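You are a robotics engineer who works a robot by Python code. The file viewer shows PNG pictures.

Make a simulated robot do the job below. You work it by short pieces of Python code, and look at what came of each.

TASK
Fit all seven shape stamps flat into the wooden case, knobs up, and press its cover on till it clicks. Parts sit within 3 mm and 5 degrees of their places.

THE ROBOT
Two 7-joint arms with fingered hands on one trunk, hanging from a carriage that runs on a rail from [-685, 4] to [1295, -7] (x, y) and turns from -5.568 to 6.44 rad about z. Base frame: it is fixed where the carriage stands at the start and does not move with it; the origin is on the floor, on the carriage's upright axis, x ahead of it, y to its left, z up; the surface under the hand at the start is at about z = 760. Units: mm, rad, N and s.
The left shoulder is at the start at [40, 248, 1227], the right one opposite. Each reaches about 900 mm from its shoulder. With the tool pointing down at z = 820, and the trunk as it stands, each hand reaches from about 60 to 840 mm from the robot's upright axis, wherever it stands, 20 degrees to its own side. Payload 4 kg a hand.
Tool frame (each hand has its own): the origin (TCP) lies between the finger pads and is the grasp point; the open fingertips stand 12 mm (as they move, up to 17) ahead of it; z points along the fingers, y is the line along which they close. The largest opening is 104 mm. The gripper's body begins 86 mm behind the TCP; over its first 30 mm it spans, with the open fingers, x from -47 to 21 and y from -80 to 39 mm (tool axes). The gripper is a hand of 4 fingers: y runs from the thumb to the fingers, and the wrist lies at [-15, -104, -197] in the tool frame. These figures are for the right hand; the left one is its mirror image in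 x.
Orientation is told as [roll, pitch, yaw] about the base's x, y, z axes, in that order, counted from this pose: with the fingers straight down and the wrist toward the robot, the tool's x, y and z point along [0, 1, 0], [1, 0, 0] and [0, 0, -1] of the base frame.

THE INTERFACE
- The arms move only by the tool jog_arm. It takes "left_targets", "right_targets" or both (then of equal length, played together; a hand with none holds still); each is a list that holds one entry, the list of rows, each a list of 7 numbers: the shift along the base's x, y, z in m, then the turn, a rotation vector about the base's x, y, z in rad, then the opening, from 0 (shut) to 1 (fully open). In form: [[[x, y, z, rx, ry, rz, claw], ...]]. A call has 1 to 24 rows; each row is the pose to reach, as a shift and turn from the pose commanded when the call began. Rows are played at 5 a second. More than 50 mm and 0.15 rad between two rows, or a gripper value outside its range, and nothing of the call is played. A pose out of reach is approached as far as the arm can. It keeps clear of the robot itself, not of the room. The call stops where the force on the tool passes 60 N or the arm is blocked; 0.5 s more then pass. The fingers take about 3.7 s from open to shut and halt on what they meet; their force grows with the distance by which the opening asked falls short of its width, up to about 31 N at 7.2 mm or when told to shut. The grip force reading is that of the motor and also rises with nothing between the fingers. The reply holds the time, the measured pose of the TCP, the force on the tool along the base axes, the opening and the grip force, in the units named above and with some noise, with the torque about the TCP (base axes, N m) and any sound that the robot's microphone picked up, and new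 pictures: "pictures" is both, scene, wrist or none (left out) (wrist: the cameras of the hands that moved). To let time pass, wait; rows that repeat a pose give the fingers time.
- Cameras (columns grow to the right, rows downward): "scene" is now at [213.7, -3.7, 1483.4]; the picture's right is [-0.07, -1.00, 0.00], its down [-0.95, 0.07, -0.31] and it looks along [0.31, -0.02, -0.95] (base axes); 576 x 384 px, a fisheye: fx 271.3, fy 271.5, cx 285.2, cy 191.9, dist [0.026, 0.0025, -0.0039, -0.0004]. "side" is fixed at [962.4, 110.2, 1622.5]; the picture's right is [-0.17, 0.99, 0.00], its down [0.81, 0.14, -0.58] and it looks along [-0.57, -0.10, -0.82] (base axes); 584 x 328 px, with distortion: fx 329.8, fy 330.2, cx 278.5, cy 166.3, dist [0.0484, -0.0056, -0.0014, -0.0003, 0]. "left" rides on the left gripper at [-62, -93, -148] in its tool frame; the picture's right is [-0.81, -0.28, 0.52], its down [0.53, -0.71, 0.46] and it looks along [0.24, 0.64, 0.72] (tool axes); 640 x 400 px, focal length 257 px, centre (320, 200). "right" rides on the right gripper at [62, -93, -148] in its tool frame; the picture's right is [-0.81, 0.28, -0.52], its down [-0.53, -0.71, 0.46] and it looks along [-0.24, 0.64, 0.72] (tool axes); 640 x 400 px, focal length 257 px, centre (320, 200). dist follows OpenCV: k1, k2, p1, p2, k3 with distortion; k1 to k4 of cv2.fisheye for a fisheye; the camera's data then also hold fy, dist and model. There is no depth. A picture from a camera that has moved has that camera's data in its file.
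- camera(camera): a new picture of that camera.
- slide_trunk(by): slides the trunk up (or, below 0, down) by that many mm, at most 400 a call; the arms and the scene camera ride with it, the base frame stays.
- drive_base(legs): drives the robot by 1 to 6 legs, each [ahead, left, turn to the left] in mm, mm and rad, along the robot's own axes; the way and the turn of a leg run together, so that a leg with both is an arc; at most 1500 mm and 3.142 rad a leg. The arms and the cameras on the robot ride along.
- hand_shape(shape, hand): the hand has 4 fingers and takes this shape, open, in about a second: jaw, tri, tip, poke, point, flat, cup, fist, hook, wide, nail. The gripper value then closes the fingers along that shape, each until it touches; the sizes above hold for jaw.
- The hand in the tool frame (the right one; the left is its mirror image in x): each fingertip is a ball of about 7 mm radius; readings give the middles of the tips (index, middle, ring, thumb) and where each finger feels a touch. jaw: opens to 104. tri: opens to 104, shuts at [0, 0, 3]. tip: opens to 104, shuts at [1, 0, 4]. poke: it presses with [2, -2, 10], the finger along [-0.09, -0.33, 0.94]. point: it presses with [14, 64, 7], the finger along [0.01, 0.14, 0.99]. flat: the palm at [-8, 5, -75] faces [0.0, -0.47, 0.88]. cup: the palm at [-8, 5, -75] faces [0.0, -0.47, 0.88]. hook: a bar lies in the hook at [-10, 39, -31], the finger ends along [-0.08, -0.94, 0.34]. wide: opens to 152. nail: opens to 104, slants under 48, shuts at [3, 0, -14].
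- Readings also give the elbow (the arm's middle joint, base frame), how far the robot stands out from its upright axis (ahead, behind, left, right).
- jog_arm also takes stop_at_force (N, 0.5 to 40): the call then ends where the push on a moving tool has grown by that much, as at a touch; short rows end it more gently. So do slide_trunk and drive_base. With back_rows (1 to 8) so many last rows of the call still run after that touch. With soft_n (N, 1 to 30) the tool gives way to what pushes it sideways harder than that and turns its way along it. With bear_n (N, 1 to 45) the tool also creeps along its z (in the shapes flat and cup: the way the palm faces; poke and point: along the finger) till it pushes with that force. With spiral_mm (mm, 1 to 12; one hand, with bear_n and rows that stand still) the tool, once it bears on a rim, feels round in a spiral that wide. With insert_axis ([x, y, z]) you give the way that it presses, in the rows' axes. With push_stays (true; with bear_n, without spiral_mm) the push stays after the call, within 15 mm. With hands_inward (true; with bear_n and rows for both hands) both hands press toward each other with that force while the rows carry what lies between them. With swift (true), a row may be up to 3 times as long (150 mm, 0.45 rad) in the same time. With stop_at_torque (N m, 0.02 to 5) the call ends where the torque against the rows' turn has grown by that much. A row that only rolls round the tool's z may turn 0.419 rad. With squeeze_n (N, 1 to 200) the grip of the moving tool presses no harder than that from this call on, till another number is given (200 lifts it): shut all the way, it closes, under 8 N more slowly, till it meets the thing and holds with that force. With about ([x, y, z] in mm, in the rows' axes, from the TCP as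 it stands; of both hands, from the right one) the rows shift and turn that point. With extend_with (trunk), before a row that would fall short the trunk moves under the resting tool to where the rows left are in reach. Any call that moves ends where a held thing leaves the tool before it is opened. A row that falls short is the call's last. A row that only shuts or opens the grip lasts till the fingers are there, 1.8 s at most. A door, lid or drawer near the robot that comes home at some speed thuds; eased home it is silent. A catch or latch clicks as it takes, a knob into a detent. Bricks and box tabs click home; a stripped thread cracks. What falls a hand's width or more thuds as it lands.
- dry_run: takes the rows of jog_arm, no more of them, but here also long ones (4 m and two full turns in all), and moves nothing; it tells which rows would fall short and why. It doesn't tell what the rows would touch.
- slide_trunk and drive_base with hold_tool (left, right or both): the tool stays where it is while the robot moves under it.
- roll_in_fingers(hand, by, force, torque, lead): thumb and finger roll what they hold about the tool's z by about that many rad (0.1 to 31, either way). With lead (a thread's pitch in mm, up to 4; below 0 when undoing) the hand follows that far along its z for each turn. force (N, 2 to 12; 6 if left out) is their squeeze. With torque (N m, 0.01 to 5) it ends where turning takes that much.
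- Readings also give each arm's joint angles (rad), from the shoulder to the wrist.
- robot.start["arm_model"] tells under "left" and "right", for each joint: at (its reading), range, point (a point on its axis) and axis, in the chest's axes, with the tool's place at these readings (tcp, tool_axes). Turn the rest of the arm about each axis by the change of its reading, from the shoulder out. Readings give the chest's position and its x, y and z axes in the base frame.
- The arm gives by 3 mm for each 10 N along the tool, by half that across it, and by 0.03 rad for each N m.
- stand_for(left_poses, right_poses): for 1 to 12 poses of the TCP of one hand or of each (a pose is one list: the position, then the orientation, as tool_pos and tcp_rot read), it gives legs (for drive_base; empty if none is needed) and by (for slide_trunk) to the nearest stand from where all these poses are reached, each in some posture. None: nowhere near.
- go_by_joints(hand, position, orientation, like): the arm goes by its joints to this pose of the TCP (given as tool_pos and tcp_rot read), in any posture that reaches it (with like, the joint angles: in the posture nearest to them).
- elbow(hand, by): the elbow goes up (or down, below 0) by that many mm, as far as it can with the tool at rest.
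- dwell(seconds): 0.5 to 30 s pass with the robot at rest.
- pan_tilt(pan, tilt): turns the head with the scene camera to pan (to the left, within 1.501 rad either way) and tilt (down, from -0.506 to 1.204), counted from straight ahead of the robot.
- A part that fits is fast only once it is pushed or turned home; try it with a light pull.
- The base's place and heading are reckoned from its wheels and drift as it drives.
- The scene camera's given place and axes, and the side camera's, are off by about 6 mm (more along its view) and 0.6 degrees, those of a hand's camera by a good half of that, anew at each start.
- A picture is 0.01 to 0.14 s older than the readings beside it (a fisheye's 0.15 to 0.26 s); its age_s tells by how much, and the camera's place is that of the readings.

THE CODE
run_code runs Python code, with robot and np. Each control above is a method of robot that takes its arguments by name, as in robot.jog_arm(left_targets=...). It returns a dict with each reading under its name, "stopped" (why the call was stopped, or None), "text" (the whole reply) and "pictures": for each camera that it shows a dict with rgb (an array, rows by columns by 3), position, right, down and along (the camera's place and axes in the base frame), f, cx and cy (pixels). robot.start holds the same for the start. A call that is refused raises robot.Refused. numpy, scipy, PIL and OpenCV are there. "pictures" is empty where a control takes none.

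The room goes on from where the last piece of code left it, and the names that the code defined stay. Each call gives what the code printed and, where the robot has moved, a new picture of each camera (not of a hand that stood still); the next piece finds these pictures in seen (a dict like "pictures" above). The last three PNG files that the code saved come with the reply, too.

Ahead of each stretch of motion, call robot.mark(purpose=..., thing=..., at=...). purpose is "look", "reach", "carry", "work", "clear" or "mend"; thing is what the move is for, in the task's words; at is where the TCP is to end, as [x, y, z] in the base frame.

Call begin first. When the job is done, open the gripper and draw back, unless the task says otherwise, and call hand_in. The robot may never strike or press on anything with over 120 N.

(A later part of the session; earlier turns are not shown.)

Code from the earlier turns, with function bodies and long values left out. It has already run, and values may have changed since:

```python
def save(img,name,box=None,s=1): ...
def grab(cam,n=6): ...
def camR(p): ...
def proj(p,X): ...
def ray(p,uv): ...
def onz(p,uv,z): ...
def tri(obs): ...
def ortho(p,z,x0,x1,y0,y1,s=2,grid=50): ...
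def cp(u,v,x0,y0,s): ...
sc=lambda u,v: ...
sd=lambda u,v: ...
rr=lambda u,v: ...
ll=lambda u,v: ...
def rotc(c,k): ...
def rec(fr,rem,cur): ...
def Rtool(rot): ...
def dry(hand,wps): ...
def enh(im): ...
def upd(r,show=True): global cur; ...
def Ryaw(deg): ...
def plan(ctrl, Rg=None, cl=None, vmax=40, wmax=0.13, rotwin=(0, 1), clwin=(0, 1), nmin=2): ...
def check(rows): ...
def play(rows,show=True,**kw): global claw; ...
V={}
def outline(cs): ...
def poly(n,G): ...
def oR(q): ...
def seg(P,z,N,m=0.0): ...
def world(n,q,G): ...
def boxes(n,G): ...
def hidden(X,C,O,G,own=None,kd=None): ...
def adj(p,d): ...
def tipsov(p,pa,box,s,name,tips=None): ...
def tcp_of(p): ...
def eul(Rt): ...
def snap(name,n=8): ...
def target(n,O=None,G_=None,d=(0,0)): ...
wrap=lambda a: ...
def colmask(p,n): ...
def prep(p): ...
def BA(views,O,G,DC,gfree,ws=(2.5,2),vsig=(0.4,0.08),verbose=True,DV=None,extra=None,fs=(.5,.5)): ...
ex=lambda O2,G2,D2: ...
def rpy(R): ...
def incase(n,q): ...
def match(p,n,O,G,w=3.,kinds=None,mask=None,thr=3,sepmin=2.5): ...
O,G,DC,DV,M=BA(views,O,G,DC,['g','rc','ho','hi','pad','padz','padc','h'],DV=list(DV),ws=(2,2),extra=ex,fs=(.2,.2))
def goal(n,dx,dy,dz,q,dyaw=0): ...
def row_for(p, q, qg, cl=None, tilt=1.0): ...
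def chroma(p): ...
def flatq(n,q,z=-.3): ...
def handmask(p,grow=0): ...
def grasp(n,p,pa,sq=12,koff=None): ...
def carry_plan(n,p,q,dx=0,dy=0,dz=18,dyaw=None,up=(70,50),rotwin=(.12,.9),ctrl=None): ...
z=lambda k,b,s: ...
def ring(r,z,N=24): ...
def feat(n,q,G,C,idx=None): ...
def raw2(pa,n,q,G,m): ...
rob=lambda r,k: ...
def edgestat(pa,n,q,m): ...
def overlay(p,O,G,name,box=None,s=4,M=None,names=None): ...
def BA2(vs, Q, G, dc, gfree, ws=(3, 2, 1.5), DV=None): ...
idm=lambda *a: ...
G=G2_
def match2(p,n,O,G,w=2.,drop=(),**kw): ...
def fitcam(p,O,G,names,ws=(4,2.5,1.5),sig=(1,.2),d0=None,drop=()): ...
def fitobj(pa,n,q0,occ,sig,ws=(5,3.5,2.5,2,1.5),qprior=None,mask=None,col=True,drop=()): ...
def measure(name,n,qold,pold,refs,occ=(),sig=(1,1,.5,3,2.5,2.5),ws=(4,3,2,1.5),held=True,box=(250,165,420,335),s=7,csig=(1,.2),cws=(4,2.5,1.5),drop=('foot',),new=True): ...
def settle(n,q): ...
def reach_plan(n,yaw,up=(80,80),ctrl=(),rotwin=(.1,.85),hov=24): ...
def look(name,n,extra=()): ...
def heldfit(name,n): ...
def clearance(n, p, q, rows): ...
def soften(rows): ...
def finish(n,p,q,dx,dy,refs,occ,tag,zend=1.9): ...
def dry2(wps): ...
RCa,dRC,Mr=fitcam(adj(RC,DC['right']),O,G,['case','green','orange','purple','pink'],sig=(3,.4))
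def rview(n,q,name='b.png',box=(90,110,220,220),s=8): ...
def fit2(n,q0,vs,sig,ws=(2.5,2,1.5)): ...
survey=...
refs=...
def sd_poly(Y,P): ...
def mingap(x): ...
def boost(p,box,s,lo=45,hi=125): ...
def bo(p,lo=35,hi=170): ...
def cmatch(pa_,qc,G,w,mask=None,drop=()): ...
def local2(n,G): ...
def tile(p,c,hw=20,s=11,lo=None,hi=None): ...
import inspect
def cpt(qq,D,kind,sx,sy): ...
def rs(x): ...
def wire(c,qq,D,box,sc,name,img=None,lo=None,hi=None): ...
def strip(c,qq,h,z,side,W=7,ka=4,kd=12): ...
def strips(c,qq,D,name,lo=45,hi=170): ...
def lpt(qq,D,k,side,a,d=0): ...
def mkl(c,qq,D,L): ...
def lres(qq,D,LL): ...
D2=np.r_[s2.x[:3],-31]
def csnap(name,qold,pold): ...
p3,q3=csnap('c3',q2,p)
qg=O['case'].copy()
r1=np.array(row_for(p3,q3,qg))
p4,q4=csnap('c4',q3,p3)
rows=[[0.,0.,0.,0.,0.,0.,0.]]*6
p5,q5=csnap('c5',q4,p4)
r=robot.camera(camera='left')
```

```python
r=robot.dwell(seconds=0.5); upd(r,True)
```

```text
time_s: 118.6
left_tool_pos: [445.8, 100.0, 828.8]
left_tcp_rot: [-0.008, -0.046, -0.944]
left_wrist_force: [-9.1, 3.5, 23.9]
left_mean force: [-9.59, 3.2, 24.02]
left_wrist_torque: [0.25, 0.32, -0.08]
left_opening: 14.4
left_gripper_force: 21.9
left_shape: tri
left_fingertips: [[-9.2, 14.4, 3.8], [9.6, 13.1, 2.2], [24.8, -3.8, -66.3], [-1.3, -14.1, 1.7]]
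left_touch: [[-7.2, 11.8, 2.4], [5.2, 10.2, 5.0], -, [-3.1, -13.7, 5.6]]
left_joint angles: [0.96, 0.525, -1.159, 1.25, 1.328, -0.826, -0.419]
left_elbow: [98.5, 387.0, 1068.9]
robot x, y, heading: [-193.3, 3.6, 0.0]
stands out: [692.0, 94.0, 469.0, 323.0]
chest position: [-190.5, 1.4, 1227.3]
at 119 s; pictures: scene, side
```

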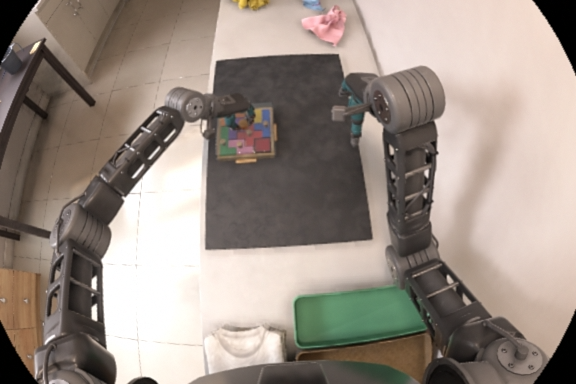

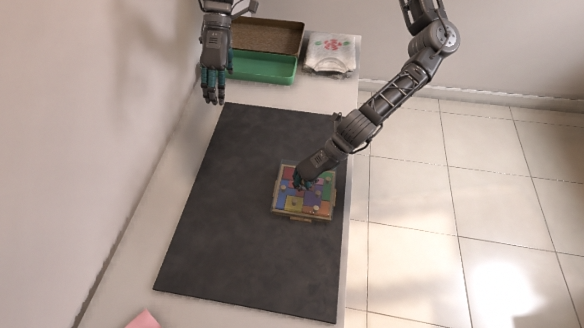

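```python
robot.mark(purpose='work',thing='cover of the case (light pull to check the click)',at=[446.0,100.7,830.0])
def up(dz,n=2,hold=0,**kw):
    rows=[[0.,0.,dz/1000*(i+1)/n,0.,0.,0.,0.] for i in range(n)]; rows+= [rows[-1]]*hold
    r=play(rows,show=False,**kw); print(round(dz,2),r['left_tool_pos'],r['left_wrist_force'],r.get('left_mean force'),r['left_wrist_torque'],r['left_opening'],r['stopped'],[l for l in r['text'].split('\n') if 'heard' in l]); return r
r=up(2.0,1); F=r['left_wrist_force'][2]
if F>6:
    r=up(F/3.6,2); F=r['left_wrist_force'][2]
```

```text
2.0 [445.8, 100.0, 828.8] [-8.3, 2.4, 19.3] None [0.15, 0.22, -0.05] 14.3 None []
5.36 [445.5, 100.1, 828.9] [-2.3, -0.8, 7.6] None [0.04, 0.09, -0.03] 14.3 None []
at 120 s; pictures: scene, side
```

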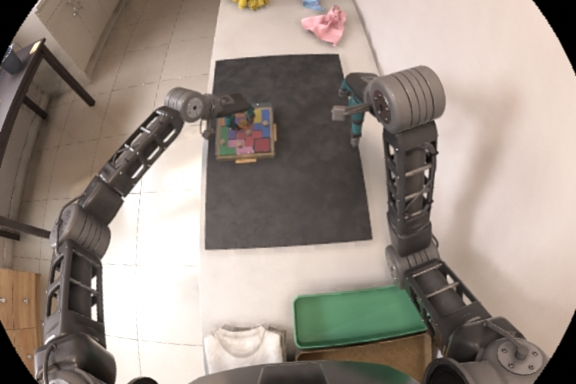

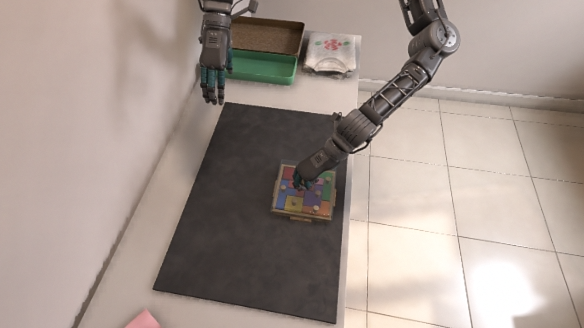

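```python
r=up(5.5,3,2)
p6,q6=csnap('c6',q5,p5)
wire(p6['pa'],q6,D2,(180,120,520,400),4,'a.png'); wire(p6['rv'],q4,D2,(0,60,230,240),7,'b.png'); strips(p6['rv'],q4,D2,'c.png',40,200)
```

```text
5.5 [445.1, 101.1, 828.5] [0.8, 0.3, -0.2] [0.29, -0.74, 0.41] [0.0, -0.01, -0.02] 14.4 None []
c6 tcp [446.35  99.7  829.2 ] rot [ -0.31  -2.82 -54.04]
cam [ 0.52  0.61  0.12 -0.06 -0.01 -0.19] [('case', 90, 0.11), ('green', 44, 0.24), ('orange', 29, 0.1), ('purple', 44, 0.28), ('pink', 59, 0.59), ('blue', 77, 0.28), ('yellow', 6, 0.59)]
predicted [ 0.23  0.34 26.13 -0.05  0.06 -0.  ]
at 121 s; pictures: scene, side, a.png, b.png, c.png
```

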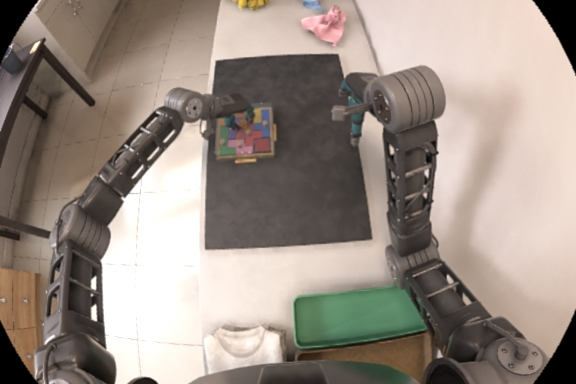

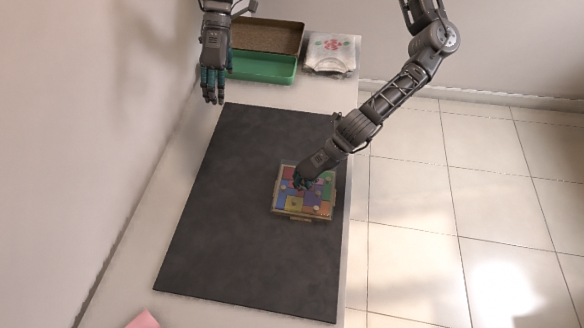

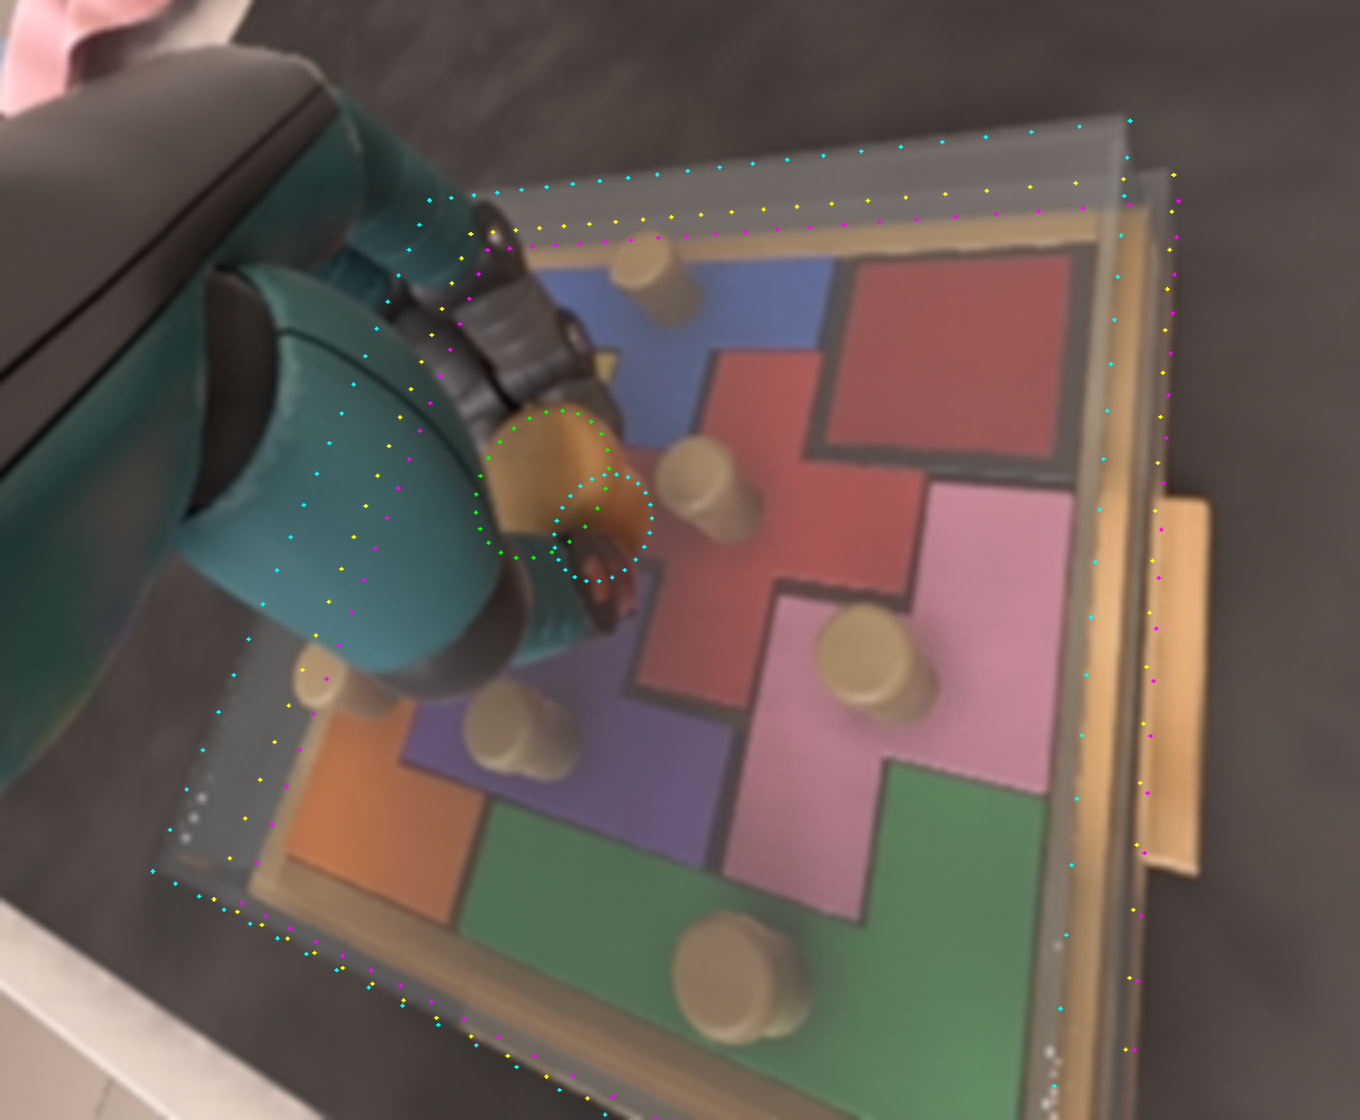

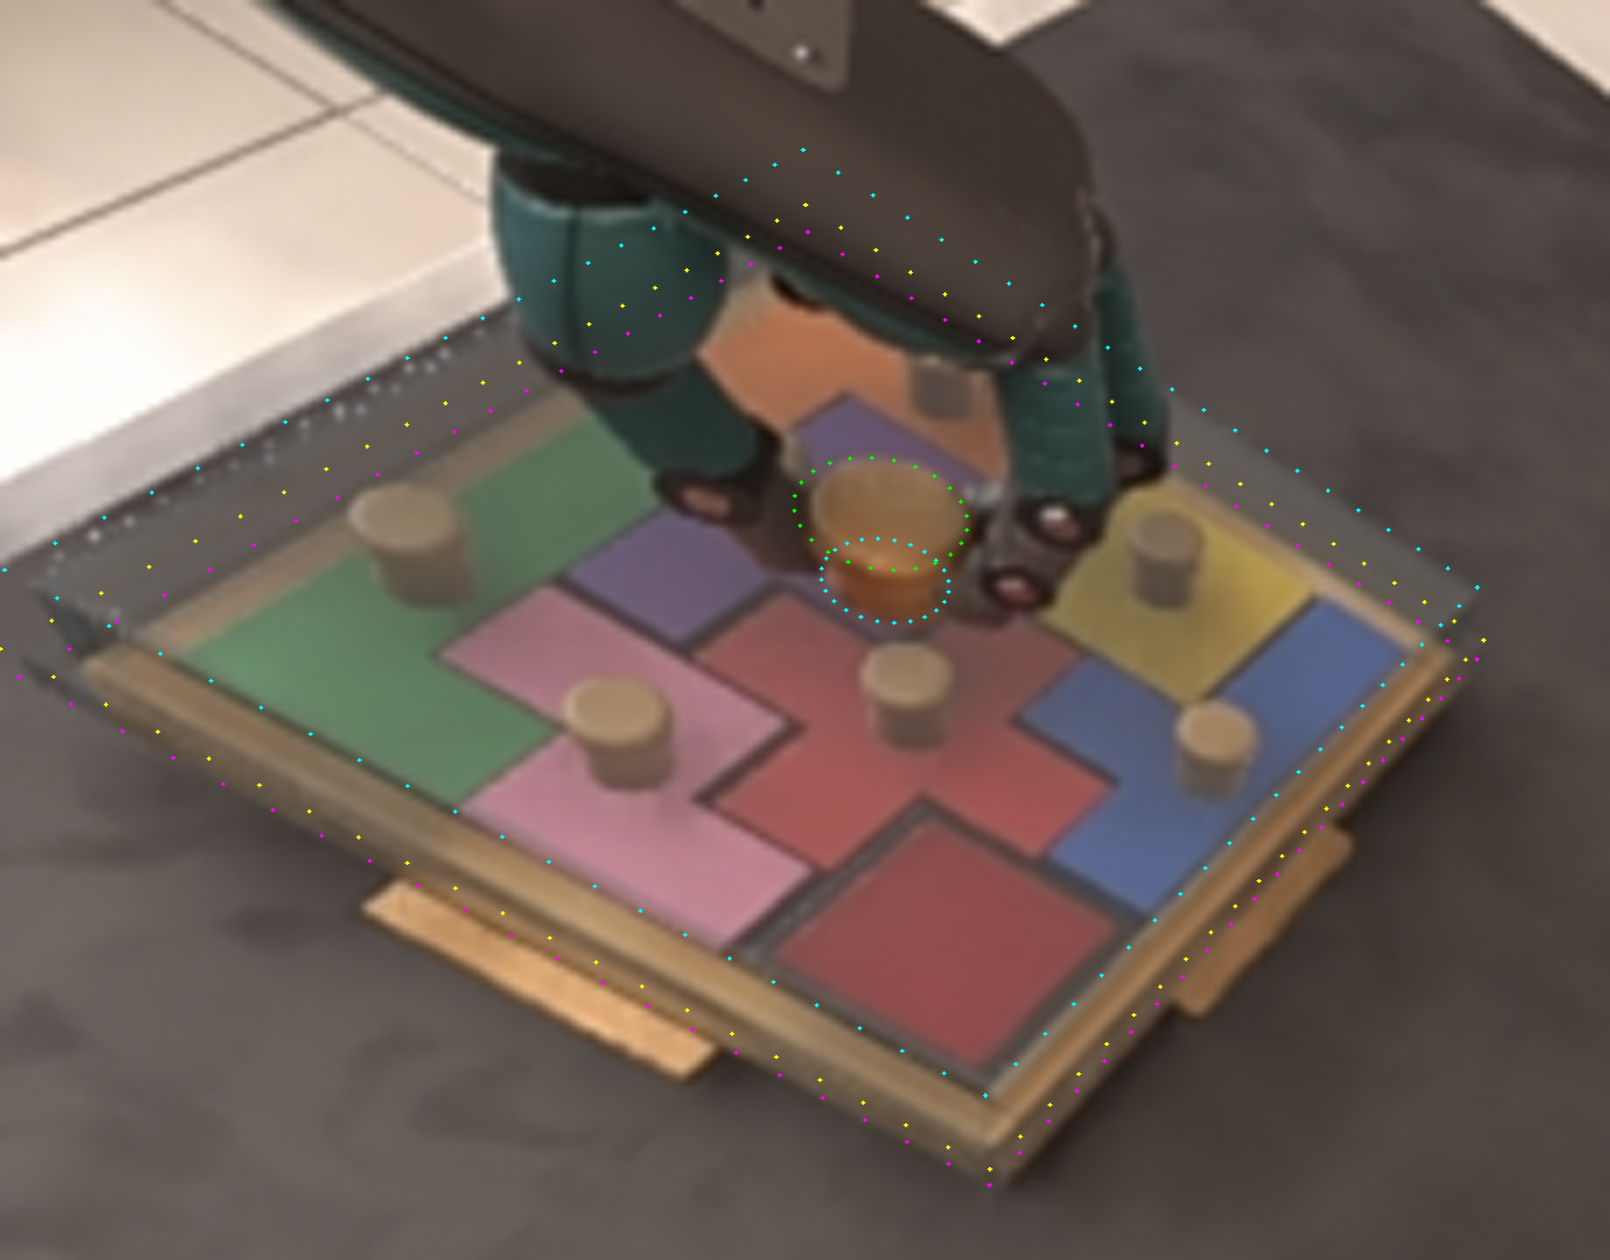

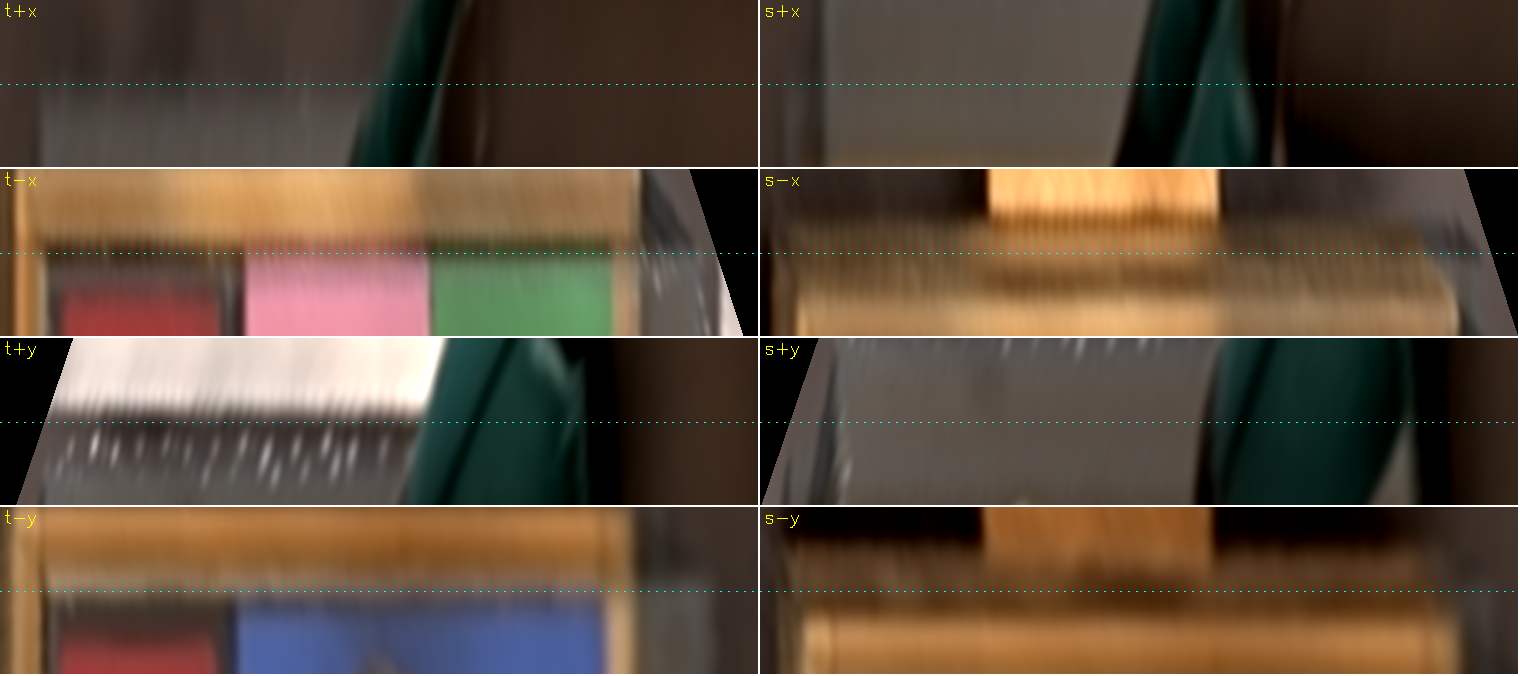

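```python
r=up(3.0,3,2)
p7,q7=csnap('c7',q6,p6)
wire(p7['pa'],q7,D2,(180,120,520,400),4,'a.png'); wire(p7['rv'],q4,D2,(0,60,230,240),7,'b.png'); strips(p7['rv'],q4,D2,'c.png',40,200)
```

```text
3.0 [445.2, 100.9, 829.1] [0.6, 0.6, -5.4] [0.14, 0.13, -5.75] [0.03, 0.01, 0.02] 14.3 None []
c7 tcp [446.33 101.11 828.64] rot [ -0.46  -2.82 -53.8 ]
cam [ 0.08  0.54 -0.16  0.44  0.16 -0.02] [('case', 79, 0.15), ('green', 44, 0.28), ('orange', 31, 0.09), ('purple', 46, 0.32), ('pink', 56, 0.67), ('blue', 76, 0.24), ('yellow', 8, 0.69)]
predicted [ 0.18  0.2  26.43 -0.29 -0.33  0.05]
at 122 s; pictures: scene, side, a.png, b.png, c.png
```

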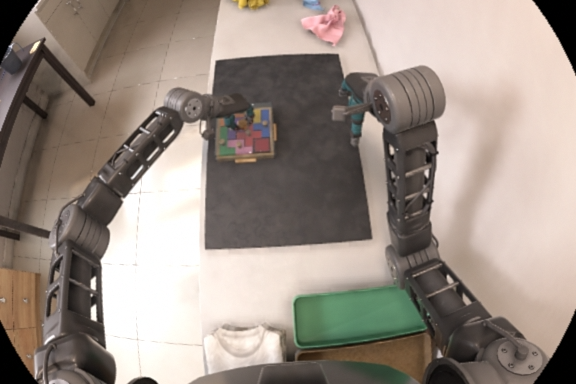

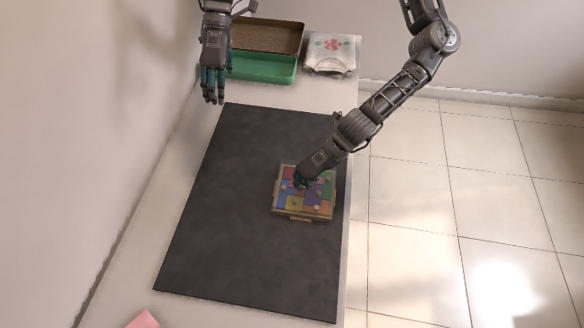

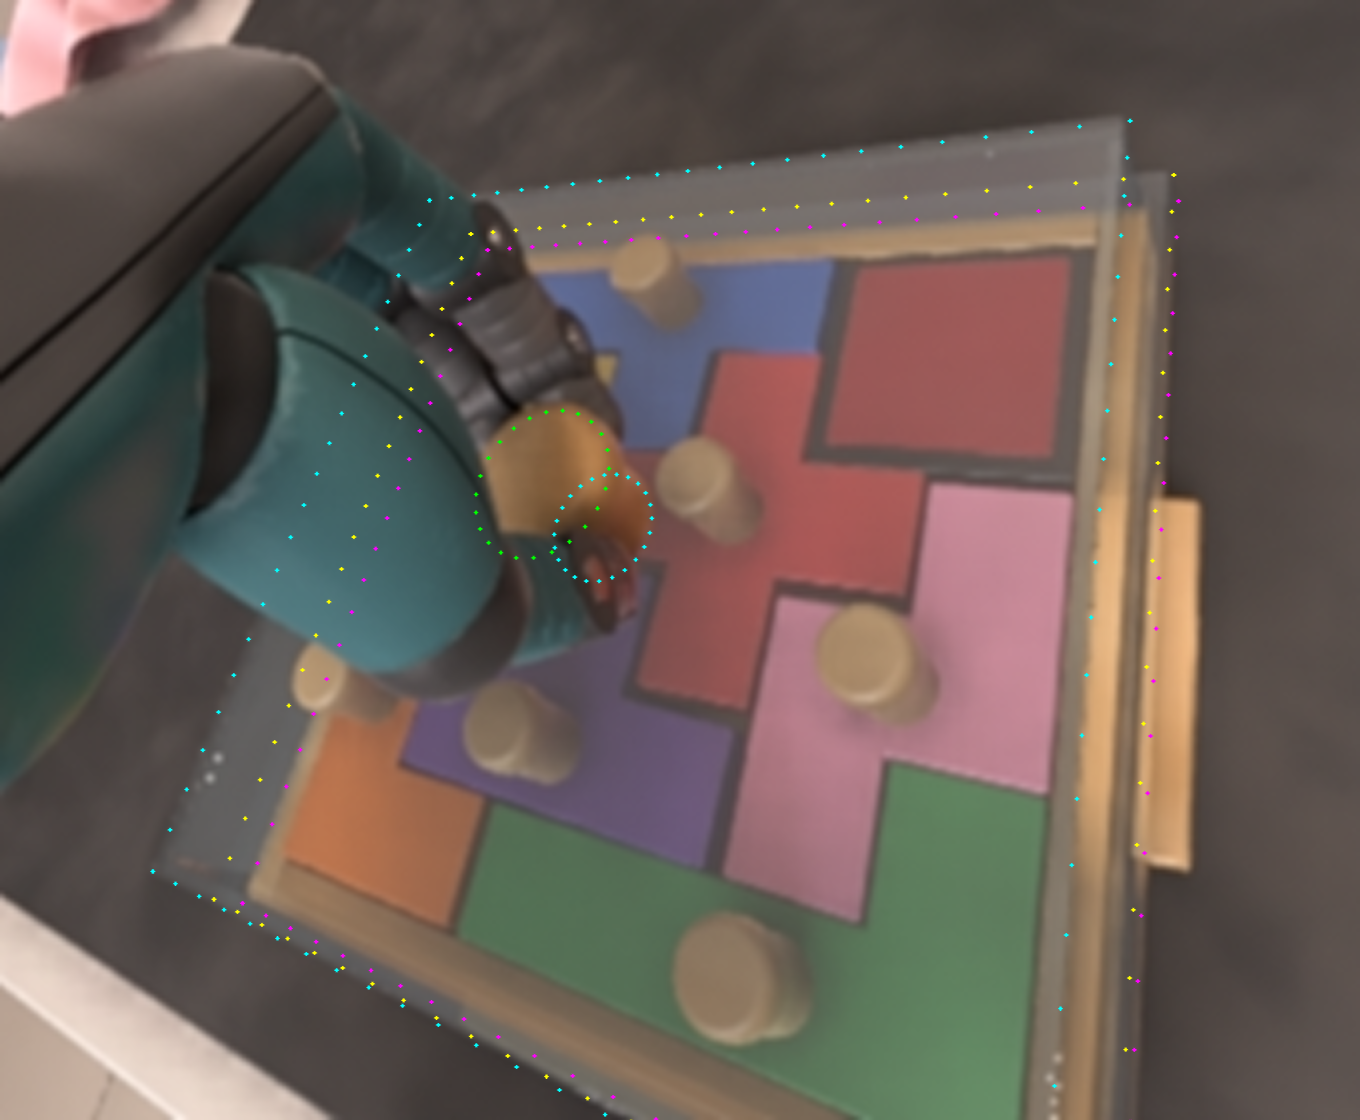

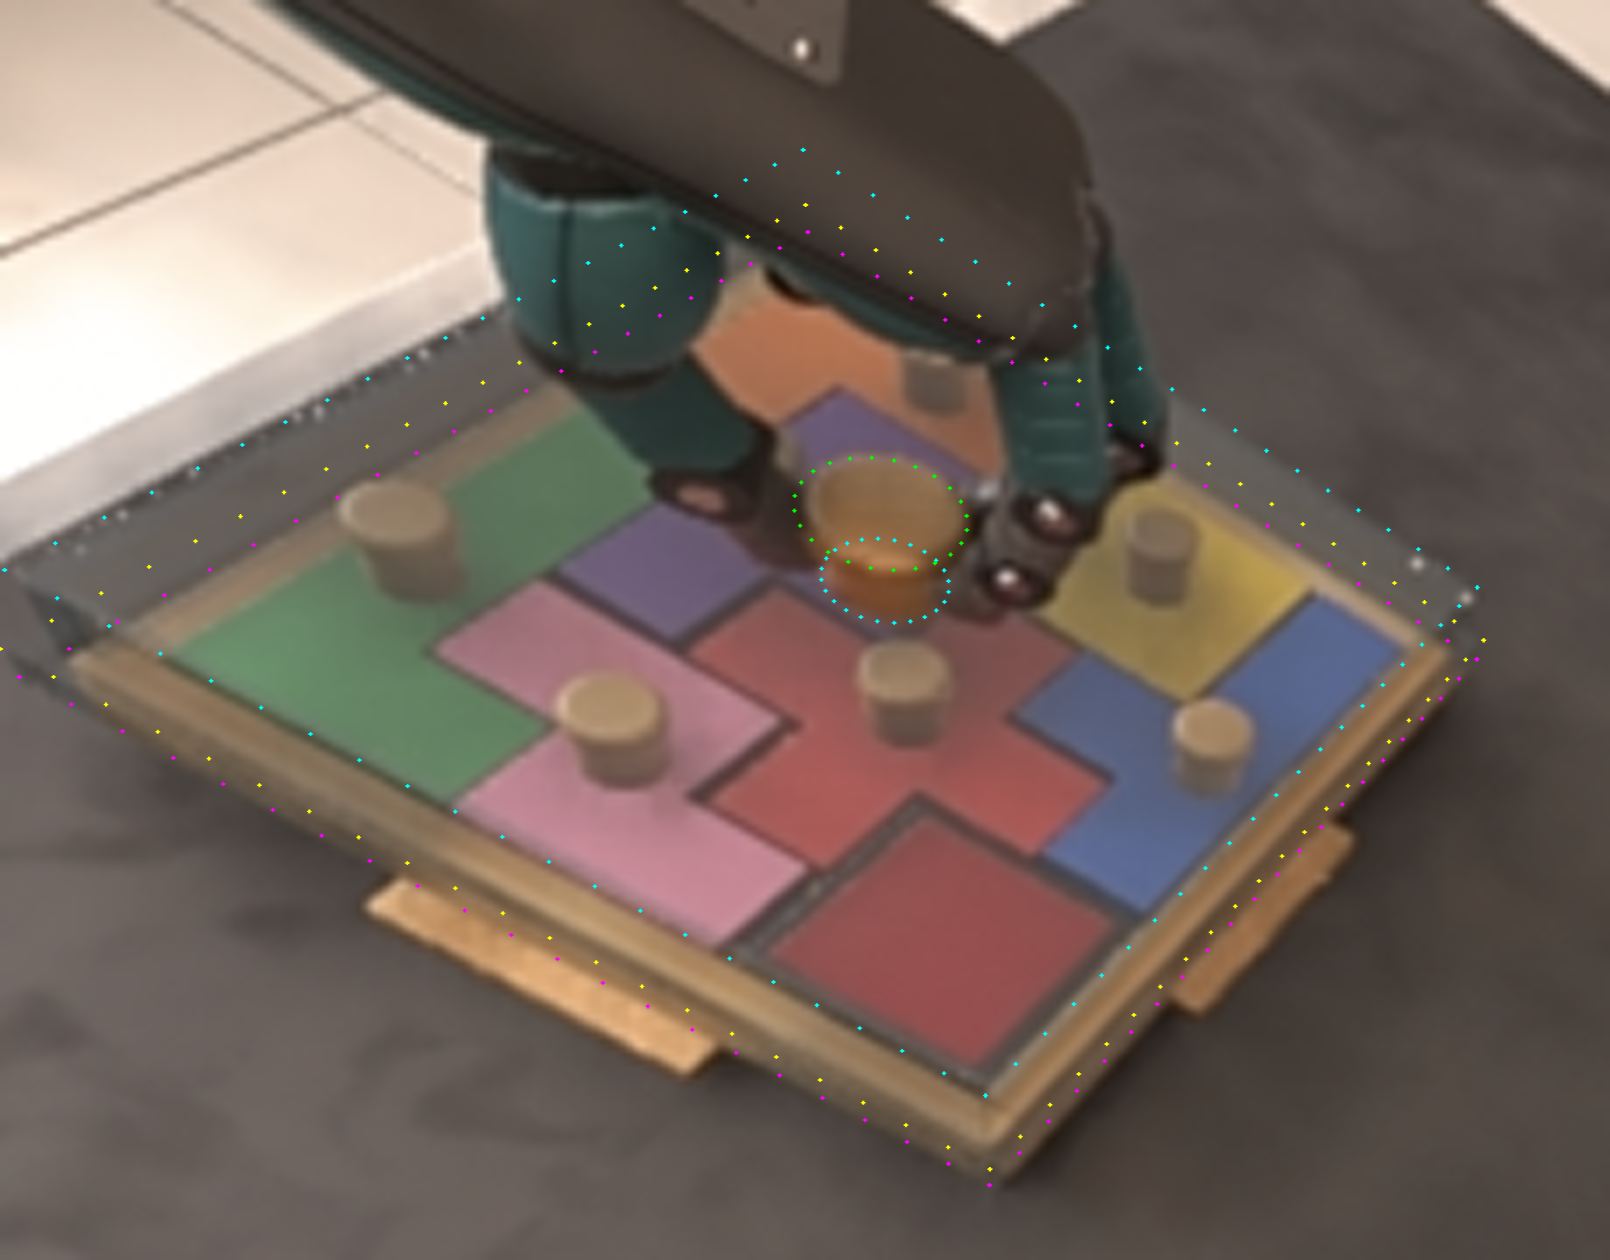

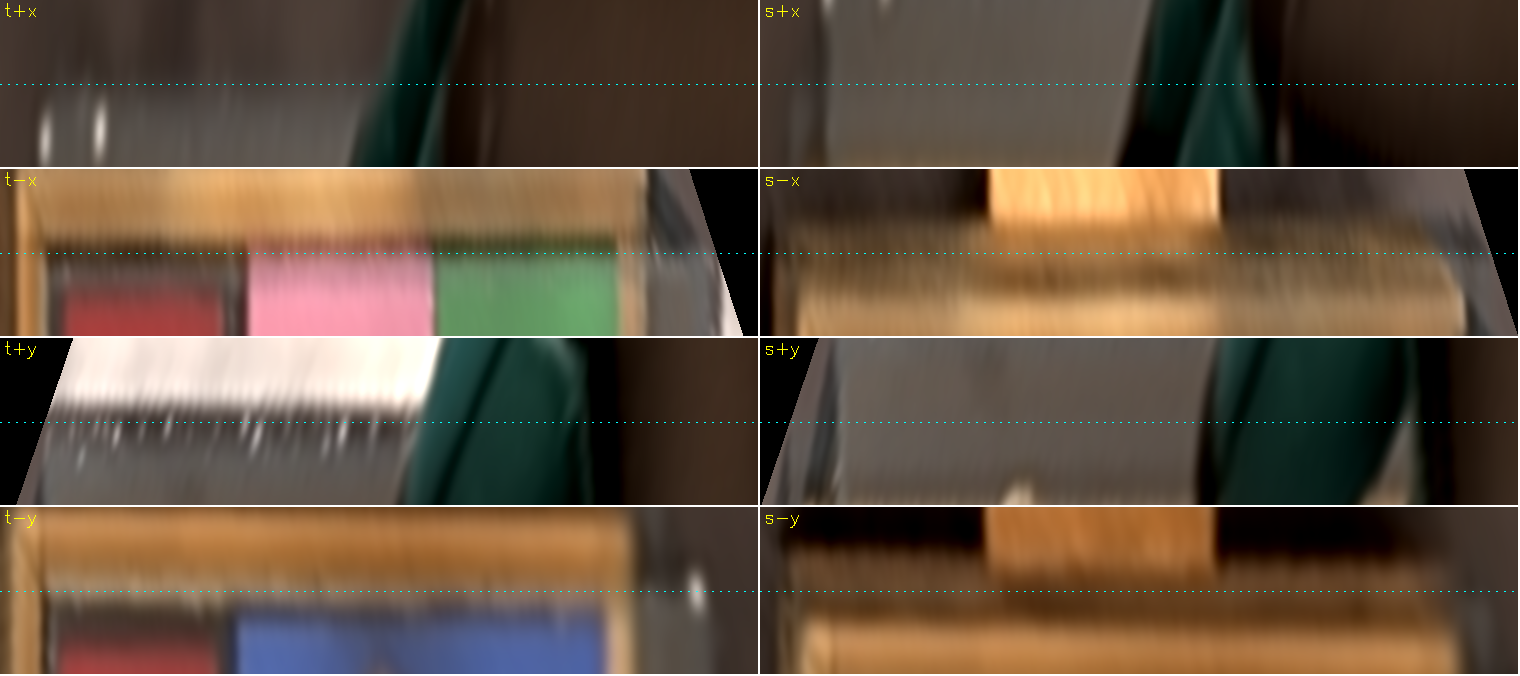

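```python
print(V['c0']['tips'])
goal=np.array([385.,150.,985.])
robot.mark(purpose='clear',thing='cover of the case',at=goal.tolist())
rows=[[0,0,-.0018,0,0,0,0],[0,0,-.0034,0,0,0,0],[0,0,-.0034,0,0,0,.24],[0,0,-.0015,0,0,0,.30],[0,0,.0005,0,0,0,.36],[0,0,.0005,0,0,0,.46]]
rows=[[float(x) for x in r] for r in rows]
r=play(rows)
print(r['stopped'])
if r['stopped'] is None and r['left_opening']>40:
    t=np.array(r['left_tool_pos'])
    rows=plan([t+[0,0,70],t+[0,0,120],goal],None,0.6,vmax=30)
    print(len(rows)); print(check(rows))
    r=play(rows)
```

```text
[[ -9.2  28.7   3.8]
 [  9.   28.3   4.2]
 [ 25.   -7.3 -55. ]
 [ -0.5 -29.9   3.1]]
time_s: 124.2
left_tool_pos: [446.6, 100.6, 831.9]
left_tcp_rot: [-0.008, -0.049, -0.94]
left_wrist_force: [1.0, 0.0, -0.3]
left_wrist_torque: [0.0, -0.01, 0.03]
left_opening: 47.1
left_gripper_force: 0.1
left_shape: tri
left_fingertips: [[-7.7, 30.5, 3.6], [8.8, 31.3, 4.4], [25.0, -7.1, -57.1], [0.3, -31.8, 2.8]]
left_joint angles: [0.958, 0.536, -1.154, 1.271, 1.316, -0.831, -0.403]
left_elbow: [97.0, 392.1, 1068.8]
left joints allow a turn about the tool's z of: [1.047, -2.618]
robot x, y, heading: [-193.3, 3.6, 0.0]
stands out: [690.0, 94.0, 471.0, 324.0]
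chest position: [-189.4, 0.1, 1227.3]
None
9
DRY: every row is in reach
True
time_s: 126.4
left_tool_pos: [385.4, 154.1, 983.9]
left_tcp_rot: [-0.004, -0.049, -0.939]
left_wrist_force: [0.7, -0.2, 0.5]
left_wrist_torque: [-0.01, 0.02, 0.01]
left_opening: 62.3
left_gripper_force: 0.1
left_shape: tri
left_fingertips: [[-7.2, 38.2, 4.0], [8.6, 38.4, 4.2], [25.0, -7.1, -57.1], [0.0, -38.5, 3.2]]
left_joint angles: [1.052, 0.853, -1.044, 1.74, 1.388, -1.054, -0.19]
left_elbow: [60.8, 474.9, 1126.2]
left joints allow a turn about the tool's z of: [2.793, -3.142]
robot x, y, heading: [-193.3, 3.6, 0.0]
stands out: [629.0, 94.0, 556.0, 324.0]
chest position: [-190.6, 1.5, 1228.5]
at 126 s; pictures: scene, left, side
```

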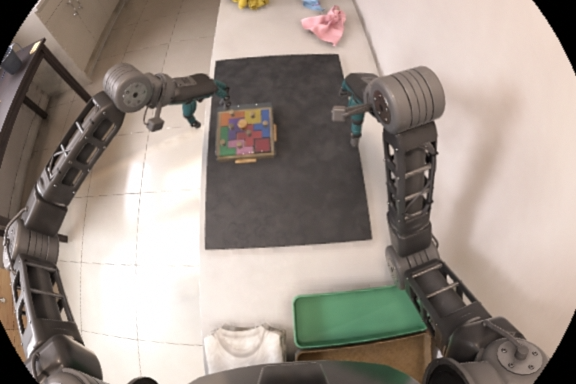

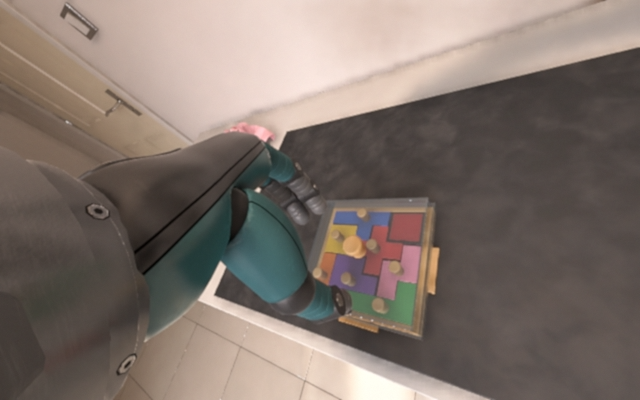

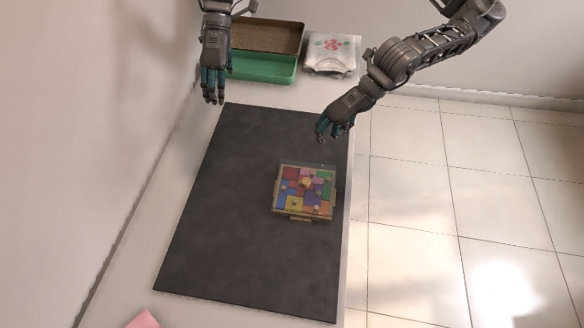

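```python
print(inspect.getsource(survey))
O_keep={k:v.copy() for k,v in O.items()}
try: survey(['green','orange','purple','pink','blue','yellow','red'])
except Exception as e: print('err',e)
rr=grab('right',8); prep(rr); rr={**RCa,'rgb':rr['rgb'],'f32':rr['f32'],'sp':rr['sp']}
pf=snap('fin'); p0=adj(pf,DC['left']); pa,d,M=fitcam(p0,O_keep,G,refs,ws=(4,2.5,1.5),sig=(1.5,.2),drop=('in','pbot'))
qf=O_keep['case'].copy(); qf[2]+=26.6
wire(pa,qf,D2,(290,180,460,350),8,'a.png'); wire(rr,qf,D2,(0,60,230,240),7,'b.png')
sd=grab('side',8); save(sd['rgb'],'c.png',(255,145,355,235),12)
```

```text
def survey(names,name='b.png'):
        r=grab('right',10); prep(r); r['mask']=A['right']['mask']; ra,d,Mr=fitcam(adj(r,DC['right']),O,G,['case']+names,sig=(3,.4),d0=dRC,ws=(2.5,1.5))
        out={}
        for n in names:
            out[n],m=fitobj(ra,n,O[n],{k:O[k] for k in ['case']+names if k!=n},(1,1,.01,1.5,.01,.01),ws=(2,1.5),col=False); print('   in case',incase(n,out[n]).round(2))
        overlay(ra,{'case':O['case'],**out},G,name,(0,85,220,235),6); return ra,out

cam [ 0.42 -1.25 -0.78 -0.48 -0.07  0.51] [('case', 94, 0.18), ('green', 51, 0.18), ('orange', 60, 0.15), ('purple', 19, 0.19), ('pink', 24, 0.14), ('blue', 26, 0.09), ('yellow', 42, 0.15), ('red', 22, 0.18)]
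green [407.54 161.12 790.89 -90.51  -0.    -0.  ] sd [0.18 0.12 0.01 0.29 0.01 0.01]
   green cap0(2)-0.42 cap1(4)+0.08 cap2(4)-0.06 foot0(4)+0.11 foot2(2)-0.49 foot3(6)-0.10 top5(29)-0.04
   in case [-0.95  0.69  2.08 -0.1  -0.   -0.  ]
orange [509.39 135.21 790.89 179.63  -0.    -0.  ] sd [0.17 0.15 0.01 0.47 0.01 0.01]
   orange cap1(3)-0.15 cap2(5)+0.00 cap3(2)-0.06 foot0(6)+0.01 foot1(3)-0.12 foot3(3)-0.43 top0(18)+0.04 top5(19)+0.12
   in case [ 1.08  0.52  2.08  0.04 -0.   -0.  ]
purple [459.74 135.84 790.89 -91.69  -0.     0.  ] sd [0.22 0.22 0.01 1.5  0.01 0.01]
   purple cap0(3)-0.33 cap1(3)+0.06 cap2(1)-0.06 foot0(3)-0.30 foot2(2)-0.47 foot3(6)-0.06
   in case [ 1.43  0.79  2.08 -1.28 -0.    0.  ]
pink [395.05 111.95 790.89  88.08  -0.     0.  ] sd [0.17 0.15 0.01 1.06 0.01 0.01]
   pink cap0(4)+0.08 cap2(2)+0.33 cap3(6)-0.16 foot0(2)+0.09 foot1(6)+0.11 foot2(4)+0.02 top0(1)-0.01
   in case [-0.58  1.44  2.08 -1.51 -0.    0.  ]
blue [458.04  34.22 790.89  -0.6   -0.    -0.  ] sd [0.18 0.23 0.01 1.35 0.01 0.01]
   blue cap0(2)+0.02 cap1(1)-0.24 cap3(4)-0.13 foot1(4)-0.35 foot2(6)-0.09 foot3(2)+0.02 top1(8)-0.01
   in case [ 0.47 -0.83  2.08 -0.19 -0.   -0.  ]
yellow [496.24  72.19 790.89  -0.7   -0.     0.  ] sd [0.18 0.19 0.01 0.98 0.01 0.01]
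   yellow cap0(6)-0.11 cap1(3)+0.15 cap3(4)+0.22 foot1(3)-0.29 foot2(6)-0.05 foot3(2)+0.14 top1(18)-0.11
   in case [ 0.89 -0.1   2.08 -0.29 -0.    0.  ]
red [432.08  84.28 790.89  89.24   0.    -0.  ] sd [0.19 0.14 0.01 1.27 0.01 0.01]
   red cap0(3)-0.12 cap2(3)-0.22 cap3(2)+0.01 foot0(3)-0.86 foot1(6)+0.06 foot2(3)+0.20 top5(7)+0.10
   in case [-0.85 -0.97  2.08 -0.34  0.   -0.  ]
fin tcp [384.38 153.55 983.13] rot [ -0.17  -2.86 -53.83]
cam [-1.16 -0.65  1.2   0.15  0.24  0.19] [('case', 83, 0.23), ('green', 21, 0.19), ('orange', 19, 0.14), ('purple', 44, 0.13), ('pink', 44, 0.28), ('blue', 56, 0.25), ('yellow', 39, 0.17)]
at 126 s; pictures: a.png, b.png, c.png
```

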